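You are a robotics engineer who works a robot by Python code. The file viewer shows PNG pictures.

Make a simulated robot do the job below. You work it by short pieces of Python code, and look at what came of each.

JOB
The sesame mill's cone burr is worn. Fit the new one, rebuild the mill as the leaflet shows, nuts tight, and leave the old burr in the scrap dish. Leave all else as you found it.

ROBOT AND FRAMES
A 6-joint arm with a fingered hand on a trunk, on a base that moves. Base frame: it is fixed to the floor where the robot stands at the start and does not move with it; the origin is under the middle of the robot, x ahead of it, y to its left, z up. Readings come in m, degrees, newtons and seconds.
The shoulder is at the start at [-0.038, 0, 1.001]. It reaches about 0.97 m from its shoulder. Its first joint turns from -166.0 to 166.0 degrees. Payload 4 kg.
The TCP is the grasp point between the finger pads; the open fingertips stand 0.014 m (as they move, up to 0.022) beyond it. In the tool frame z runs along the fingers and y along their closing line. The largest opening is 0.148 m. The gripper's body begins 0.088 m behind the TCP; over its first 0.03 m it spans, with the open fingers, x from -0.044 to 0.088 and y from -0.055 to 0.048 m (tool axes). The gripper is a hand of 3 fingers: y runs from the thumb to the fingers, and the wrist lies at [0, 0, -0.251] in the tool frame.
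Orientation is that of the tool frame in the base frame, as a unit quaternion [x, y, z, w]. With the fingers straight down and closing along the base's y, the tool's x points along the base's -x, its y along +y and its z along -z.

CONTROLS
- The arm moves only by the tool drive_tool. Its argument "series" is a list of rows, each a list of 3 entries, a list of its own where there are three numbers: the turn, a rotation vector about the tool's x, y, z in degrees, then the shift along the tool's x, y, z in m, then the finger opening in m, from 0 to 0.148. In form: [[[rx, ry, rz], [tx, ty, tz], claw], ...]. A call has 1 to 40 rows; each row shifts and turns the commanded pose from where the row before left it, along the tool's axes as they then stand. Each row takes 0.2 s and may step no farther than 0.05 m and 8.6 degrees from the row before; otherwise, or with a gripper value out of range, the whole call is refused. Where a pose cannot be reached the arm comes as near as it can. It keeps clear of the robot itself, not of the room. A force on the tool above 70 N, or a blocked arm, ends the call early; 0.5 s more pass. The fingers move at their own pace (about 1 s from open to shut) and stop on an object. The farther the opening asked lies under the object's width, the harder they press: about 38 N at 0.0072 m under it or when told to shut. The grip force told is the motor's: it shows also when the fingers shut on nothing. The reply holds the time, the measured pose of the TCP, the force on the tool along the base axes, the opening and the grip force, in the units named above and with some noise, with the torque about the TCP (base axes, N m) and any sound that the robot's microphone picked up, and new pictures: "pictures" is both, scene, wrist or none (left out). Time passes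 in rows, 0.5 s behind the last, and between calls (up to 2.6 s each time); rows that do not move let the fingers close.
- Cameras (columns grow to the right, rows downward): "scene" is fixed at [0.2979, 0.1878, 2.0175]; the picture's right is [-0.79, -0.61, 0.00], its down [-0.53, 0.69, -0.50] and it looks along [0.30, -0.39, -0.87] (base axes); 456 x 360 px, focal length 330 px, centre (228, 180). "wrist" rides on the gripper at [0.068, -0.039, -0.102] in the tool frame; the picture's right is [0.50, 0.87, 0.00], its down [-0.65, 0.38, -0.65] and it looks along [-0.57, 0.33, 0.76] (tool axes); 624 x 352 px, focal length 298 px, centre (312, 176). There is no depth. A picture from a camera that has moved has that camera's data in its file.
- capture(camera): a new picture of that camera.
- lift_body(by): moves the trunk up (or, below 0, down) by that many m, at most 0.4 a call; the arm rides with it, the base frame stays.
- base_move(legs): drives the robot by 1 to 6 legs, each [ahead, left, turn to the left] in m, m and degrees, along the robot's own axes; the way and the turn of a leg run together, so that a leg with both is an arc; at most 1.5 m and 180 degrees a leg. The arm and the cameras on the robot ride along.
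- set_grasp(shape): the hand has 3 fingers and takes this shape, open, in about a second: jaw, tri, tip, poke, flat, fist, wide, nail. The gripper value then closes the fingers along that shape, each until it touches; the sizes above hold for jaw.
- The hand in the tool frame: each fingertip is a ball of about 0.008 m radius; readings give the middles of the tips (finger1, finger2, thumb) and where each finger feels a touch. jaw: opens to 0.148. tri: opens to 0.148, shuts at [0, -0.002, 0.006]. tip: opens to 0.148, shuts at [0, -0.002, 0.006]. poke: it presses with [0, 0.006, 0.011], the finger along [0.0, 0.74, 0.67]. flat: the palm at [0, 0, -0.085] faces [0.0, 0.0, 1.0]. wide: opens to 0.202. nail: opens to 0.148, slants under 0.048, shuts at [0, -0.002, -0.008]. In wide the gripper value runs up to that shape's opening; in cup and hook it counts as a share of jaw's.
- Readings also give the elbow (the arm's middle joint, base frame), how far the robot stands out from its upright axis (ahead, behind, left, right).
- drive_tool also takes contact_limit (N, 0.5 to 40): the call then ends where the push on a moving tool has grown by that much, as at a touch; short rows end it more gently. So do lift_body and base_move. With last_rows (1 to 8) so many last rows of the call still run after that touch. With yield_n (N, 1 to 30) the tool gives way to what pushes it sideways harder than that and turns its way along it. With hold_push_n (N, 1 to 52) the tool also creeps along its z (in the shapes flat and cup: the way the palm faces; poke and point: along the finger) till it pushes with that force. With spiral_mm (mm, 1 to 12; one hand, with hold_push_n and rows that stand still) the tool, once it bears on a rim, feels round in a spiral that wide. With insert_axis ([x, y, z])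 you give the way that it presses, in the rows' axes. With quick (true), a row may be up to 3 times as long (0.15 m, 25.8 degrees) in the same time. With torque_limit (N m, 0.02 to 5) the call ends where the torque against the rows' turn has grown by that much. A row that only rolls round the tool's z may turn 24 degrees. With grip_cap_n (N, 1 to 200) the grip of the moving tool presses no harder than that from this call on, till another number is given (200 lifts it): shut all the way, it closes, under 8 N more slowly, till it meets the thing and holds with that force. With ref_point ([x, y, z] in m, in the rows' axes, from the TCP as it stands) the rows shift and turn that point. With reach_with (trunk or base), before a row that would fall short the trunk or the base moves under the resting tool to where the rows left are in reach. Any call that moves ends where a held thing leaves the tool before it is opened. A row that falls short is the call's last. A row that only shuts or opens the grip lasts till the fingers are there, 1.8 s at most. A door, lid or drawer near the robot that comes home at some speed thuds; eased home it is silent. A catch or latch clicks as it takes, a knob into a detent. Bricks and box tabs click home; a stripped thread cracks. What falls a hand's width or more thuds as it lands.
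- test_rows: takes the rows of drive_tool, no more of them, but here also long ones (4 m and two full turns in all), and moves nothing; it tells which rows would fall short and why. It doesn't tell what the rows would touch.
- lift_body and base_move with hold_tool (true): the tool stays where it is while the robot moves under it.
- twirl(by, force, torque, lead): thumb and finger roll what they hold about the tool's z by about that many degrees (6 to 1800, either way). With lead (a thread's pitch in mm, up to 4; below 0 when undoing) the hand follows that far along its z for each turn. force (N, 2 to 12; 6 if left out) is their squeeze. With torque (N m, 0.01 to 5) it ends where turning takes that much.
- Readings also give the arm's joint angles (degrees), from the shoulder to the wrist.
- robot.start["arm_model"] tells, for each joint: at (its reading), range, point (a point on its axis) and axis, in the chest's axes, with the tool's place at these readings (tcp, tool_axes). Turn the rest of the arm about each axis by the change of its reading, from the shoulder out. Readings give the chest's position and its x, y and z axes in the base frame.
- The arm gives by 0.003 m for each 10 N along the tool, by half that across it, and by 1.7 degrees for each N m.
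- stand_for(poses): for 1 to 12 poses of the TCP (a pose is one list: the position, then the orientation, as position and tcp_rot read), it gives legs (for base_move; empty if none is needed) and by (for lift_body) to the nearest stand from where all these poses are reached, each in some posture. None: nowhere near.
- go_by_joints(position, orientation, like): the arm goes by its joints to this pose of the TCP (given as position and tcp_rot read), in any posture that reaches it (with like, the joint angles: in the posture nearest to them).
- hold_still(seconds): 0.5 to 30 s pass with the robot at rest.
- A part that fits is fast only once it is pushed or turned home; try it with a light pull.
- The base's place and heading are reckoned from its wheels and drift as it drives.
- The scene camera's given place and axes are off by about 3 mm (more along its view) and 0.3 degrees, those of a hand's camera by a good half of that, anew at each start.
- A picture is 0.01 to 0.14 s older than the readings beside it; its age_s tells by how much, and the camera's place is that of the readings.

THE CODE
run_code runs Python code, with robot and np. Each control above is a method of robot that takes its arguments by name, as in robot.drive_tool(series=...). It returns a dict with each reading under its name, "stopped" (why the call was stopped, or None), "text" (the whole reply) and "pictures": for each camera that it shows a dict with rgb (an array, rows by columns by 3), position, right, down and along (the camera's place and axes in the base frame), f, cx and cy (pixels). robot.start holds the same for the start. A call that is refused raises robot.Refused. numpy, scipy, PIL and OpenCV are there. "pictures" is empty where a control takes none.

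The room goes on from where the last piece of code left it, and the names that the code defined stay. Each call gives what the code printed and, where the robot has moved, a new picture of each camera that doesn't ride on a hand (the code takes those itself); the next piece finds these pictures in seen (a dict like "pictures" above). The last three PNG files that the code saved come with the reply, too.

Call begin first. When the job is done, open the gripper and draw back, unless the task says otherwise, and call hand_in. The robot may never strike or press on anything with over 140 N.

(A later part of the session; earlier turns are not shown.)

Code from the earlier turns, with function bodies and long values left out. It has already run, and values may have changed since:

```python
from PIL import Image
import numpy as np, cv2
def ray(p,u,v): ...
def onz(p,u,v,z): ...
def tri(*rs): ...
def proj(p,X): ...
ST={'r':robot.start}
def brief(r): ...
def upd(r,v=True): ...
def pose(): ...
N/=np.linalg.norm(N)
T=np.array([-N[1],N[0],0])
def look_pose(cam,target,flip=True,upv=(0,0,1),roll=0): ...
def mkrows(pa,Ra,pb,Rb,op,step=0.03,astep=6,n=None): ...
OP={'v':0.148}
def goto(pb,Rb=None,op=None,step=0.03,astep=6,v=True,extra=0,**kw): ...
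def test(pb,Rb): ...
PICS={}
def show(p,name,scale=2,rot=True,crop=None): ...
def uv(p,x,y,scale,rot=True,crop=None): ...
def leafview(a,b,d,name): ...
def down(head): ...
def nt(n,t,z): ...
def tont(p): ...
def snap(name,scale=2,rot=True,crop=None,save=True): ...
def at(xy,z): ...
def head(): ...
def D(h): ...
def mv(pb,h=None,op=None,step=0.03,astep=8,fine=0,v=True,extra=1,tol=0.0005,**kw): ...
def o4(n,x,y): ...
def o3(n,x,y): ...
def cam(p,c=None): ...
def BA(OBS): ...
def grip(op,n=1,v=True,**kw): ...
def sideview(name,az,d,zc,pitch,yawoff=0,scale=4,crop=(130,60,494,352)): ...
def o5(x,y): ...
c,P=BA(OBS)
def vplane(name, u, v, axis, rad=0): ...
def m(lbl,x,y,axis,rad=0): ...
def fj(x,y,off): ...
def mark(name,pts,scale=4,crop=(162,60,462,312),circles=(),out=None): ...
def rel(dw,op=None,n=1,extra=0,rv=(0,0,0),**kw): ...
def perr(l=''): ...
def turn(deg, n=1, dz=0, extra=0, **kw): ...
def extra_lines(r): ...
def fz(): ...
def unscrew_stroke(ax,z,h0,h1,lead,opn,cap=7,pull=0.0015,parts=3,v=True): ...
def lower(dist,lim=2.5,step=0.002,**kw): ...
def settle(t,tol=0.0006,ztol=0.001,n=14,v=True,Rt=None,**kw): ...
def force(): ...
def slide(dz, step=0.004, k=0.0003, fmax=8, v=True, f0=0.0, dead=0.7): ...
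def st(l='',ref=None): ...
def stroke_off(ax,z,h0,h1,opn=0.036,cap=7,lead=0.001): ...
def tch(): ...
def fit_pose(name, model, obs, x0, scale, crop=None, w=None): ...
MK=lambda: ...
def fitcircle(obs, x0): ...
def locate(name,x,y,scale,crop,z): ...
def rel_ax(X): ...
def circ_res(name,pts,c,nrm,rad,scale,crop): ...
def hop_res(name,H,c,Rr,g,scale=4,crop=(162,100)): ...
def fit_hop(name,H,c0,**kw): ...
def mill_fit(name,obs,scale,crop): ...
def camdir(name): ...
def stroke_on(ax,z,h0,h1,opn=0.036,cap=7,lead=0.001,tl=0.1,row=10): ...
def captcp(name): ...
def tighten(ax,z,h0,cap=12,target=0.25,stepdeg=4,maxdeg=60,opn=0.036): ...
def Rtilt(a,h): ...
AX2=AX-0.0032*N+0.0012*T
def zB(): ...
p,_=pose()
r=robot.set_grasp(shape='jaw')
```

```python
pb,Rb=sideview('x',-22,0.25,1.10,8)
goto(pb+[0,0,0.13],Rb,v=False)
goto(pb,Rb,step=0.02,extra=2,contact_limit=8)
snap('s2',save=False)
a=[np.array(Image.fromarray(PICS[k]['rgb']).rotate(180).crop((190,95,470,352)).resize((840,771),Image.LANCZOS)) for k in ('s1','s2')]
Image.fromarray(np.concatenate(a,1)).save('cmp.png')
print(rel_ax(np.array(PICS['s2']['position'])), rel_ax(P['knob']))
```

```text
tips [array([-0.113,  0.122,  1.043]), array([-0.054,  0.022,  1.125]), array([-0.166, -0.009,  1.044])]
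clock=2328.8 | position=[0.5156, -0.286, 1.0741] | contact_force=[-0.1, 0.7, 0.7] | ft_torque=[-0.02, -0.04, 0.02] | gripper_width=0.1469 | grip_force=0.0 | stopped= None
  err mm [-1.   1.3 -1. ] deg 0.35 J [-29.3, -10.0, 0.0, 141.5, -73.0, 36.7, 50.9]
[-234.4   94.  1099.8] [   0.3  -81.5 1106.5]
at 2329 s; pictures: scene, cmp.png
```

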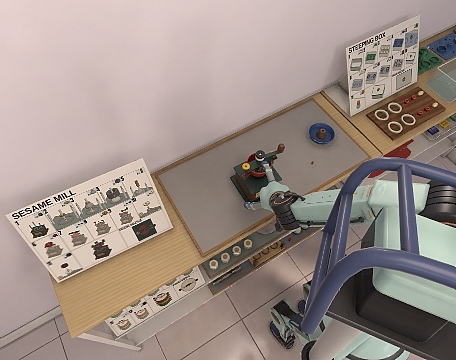

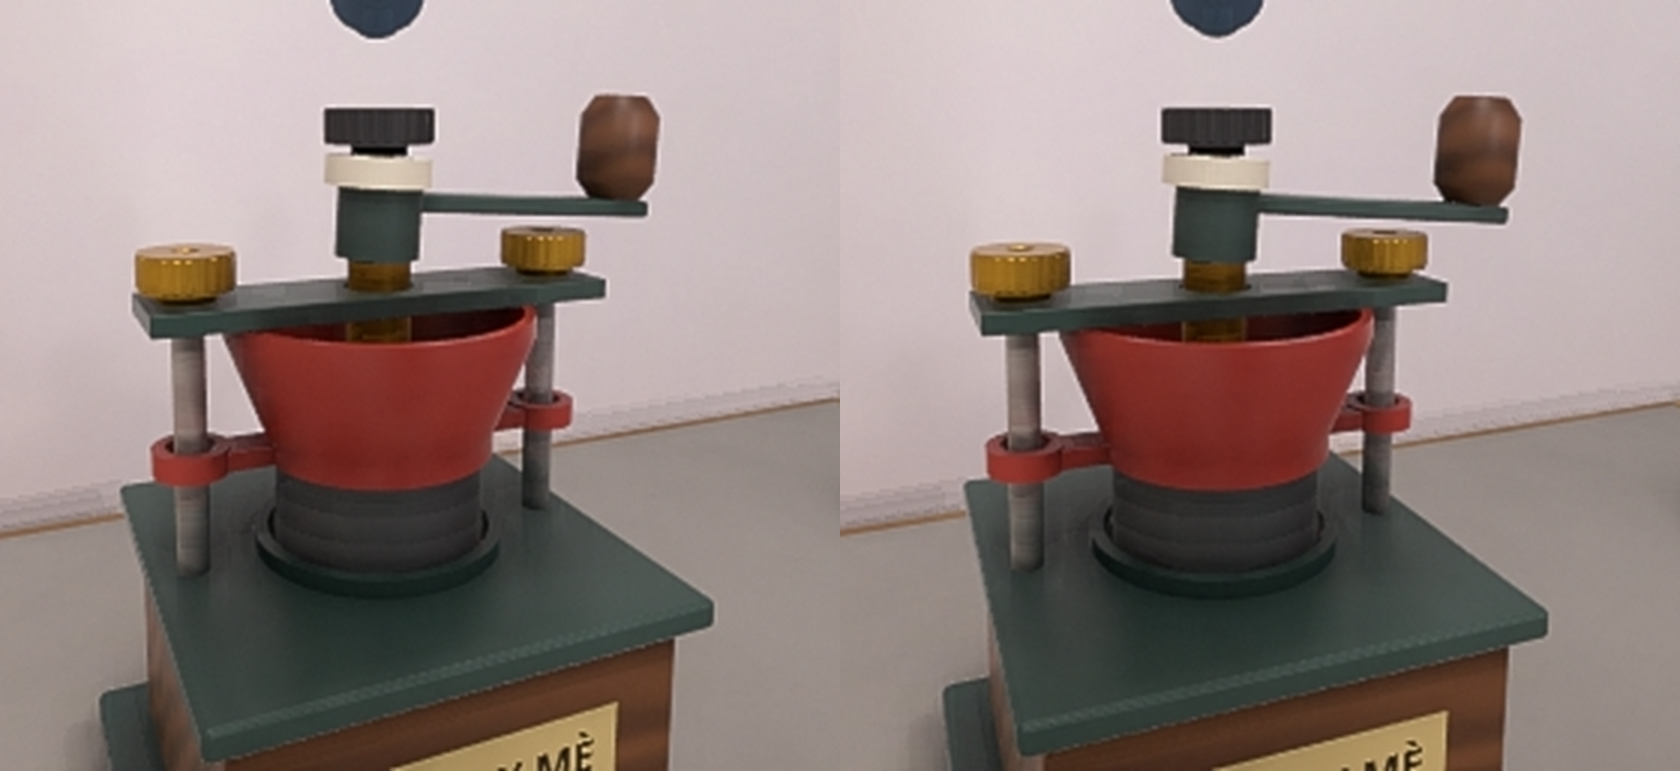

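```python
p,Rr=pose()
goto(p-0.03*N+[0,0,0.04],Rr,step=0.02,v=False)
p,Rr=pose()
goto(p+[0,0,0.12],Rr,step=0.03,v=False)
for k in ('l2','l3','l4'):
    show(PICS[k],'leaf_'+k,2.5,True,None)
st()
```

```text
h 44.6 [-144.8   -8.4 1235.7] F [ 0.3  0.3 -0.4] T [0.0, 0.03, -0.01] w 0.1469 g 0.1
at 2331 s; pictures: scene, leaf_l2.png, leaf_l3.png, leaf_l4.png
```

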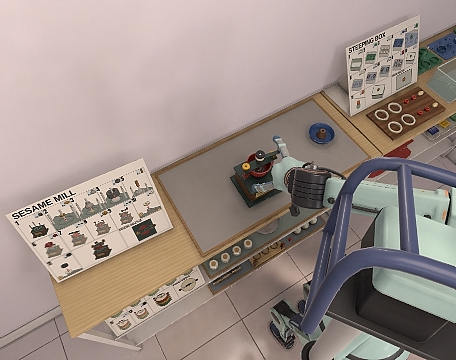

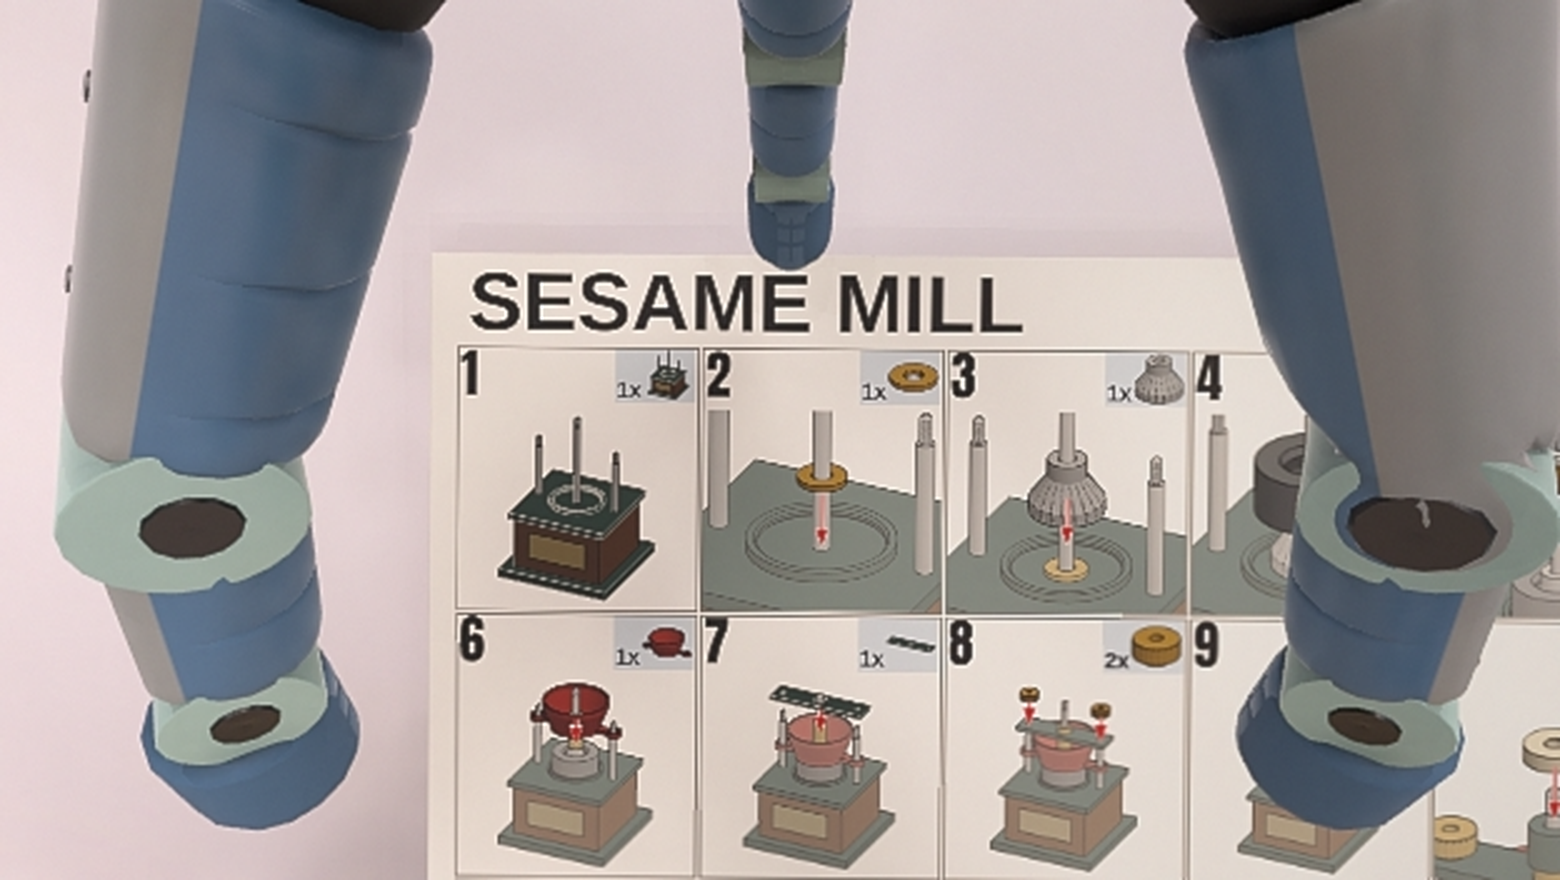

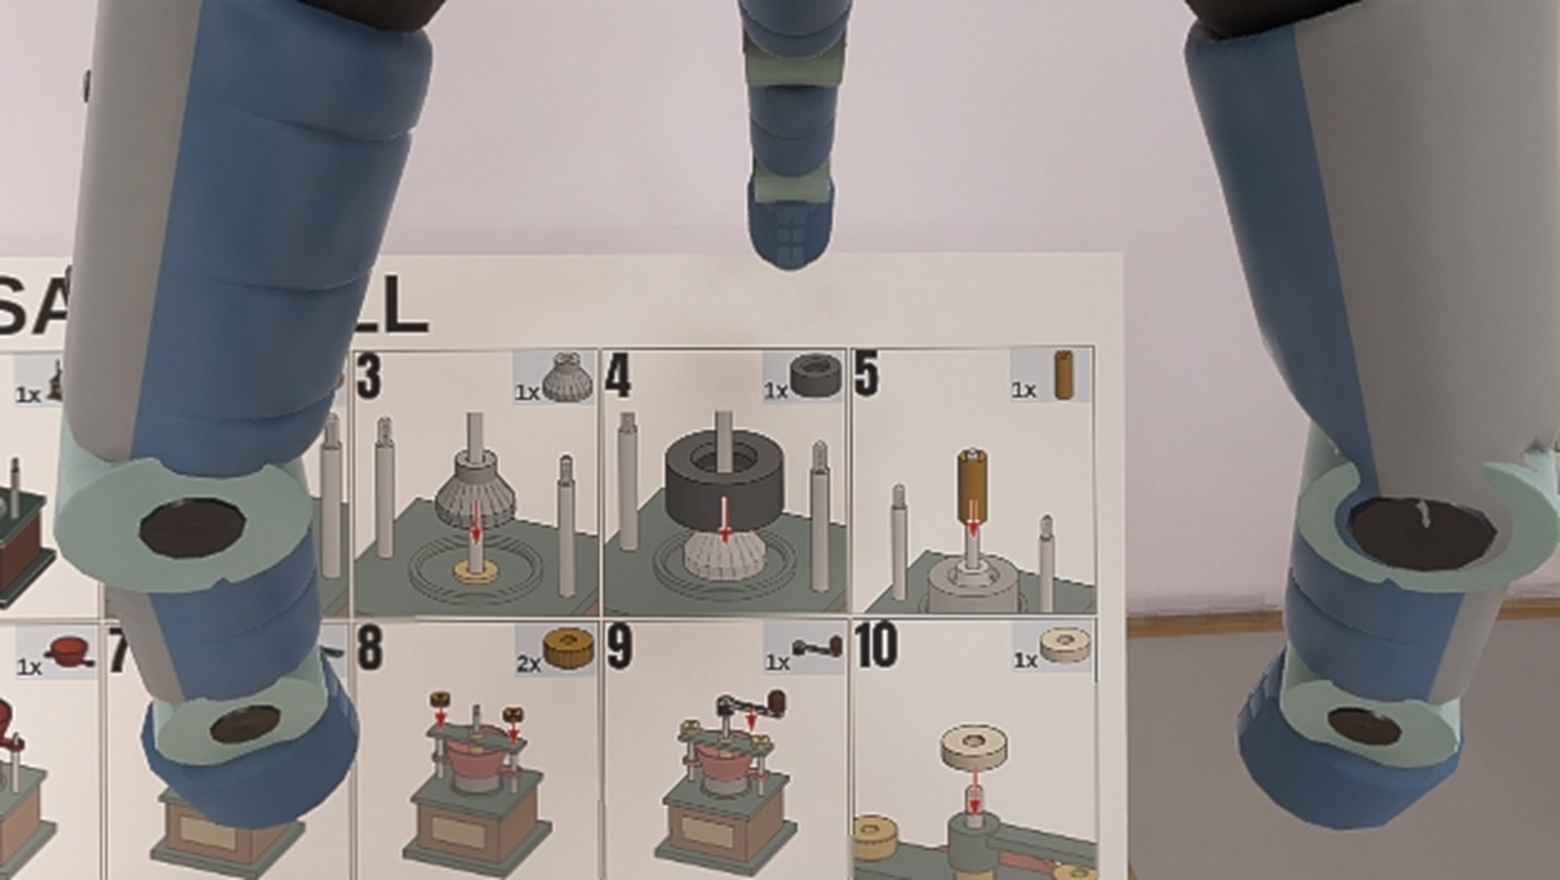

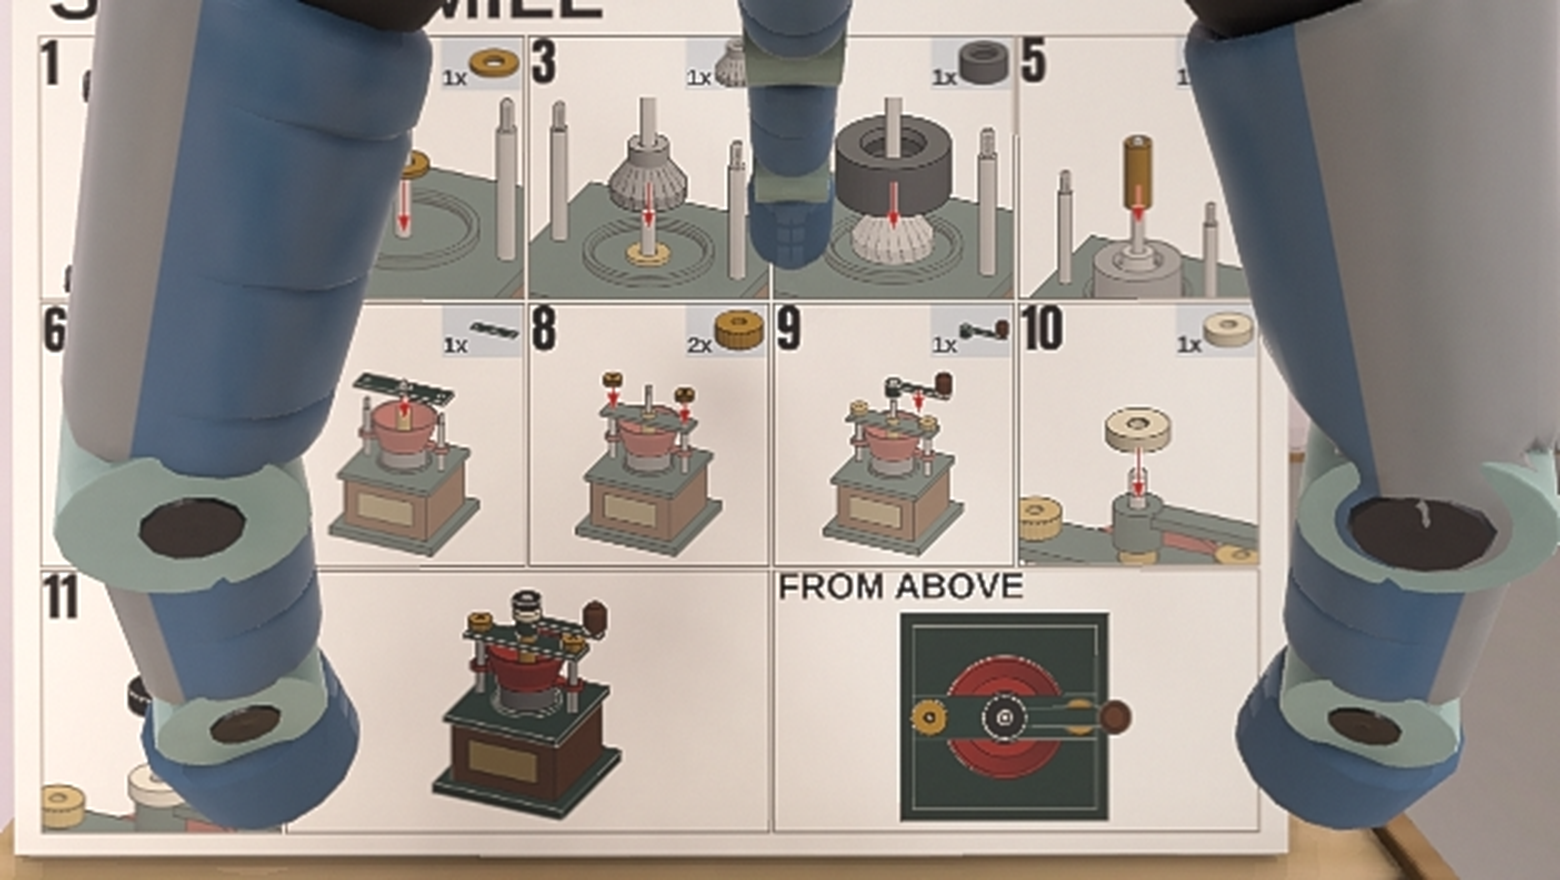

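```python
goto(at(AX2-0.10*N-0.13*T,1.24),D(45),v=False,extra=1); ST['h']=45
snap('fin',2)
goto(at(AX2-0.17*N-0.05*T,1.27),D(45),v=False,extra=1); st()
s=robot.capture(camera='scene')['pictures']['scene']['rgb']; s0=robot.start['pictures']['scene']['rgb']
Image.fromarray(np.concatenate([s0,s],1)).resize((1824,720),Image.LANCZOS).save('room.png')
```

```text
h 45.1 [-173.9 -104.2 1270.2] F [-0.4 -0.5  0. ] T [0.01, 0.0, 0.01] w 0.1469 g 0.0
at 2334 s; pictures: scene, fin.png, room.png
```

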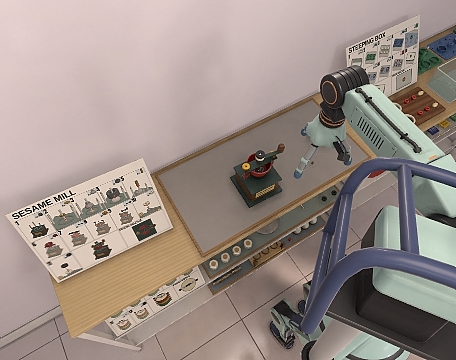

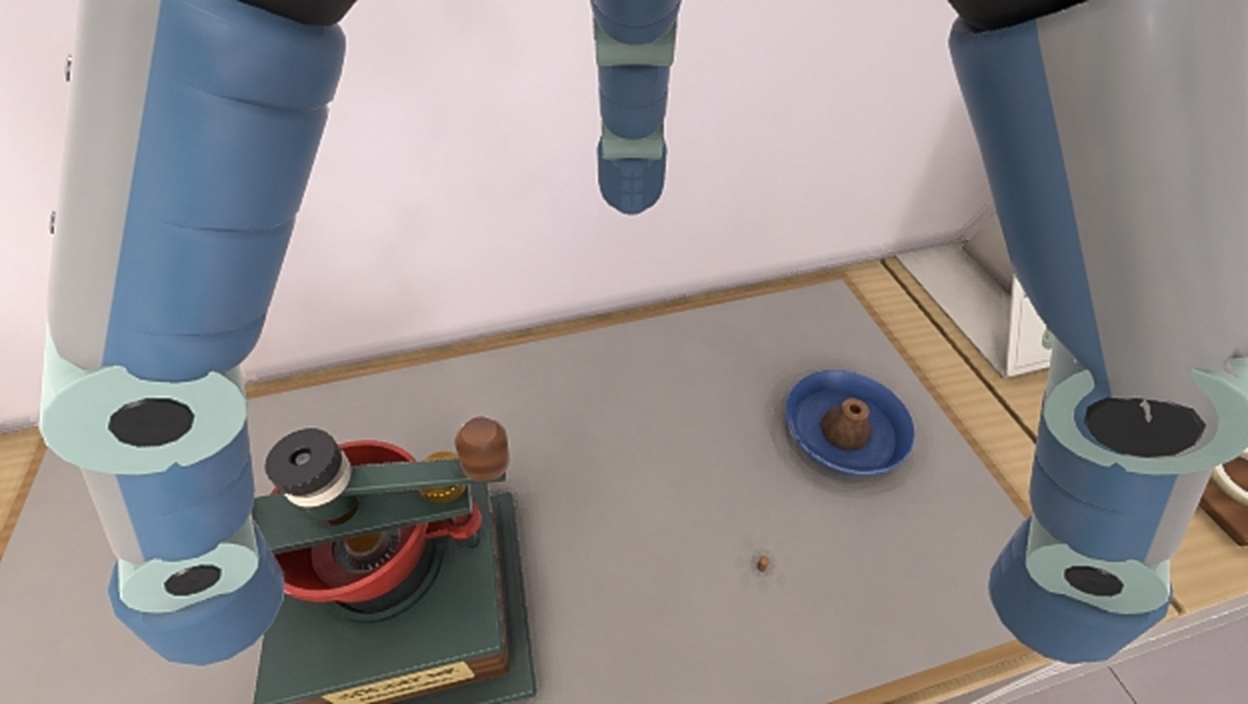

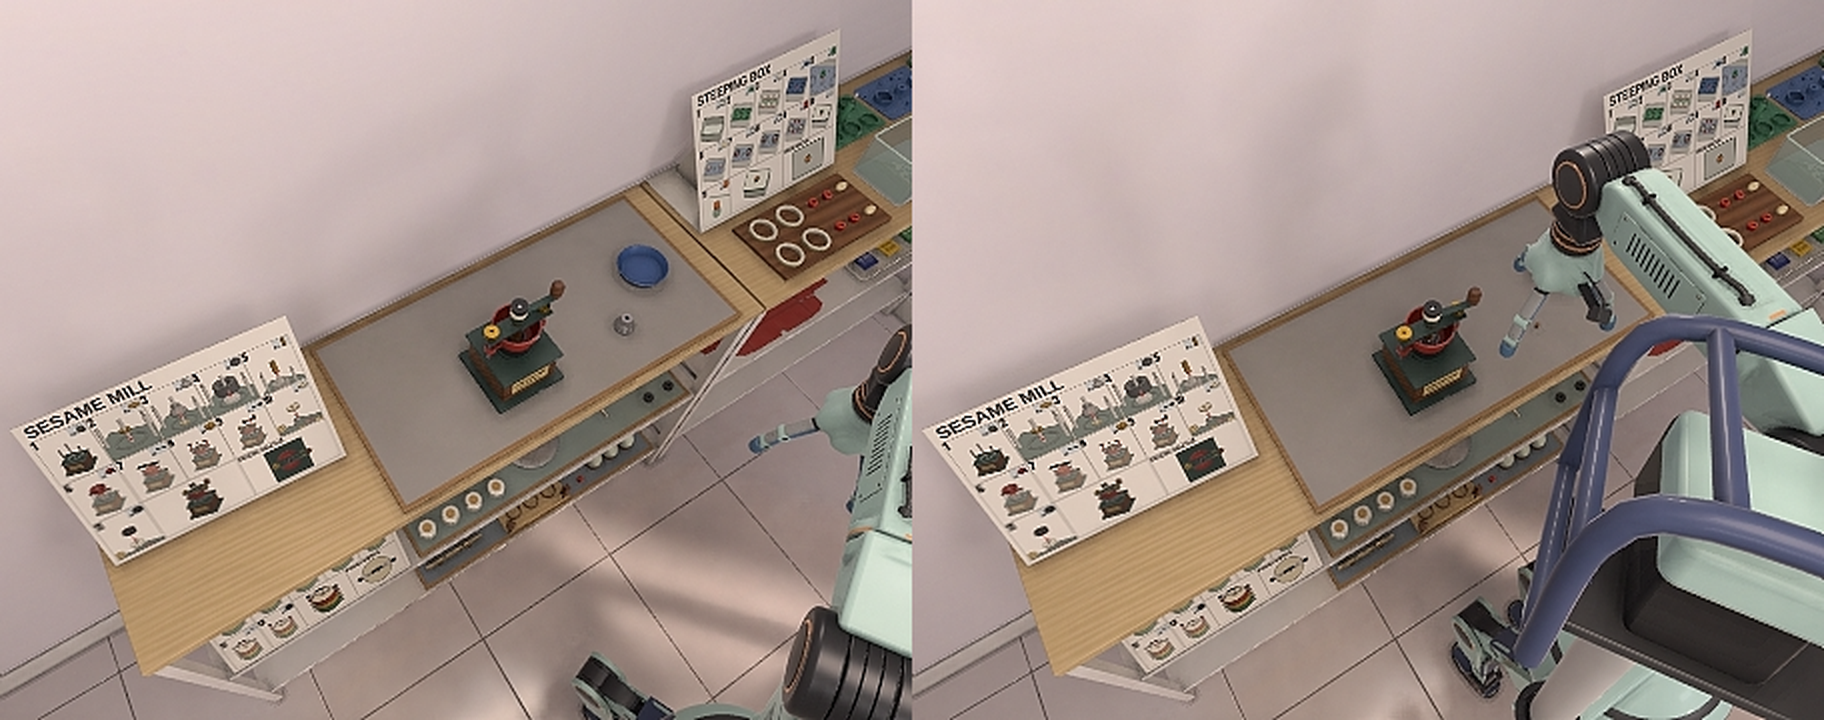

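Request:
hand_in()

```text
Handed in.
```

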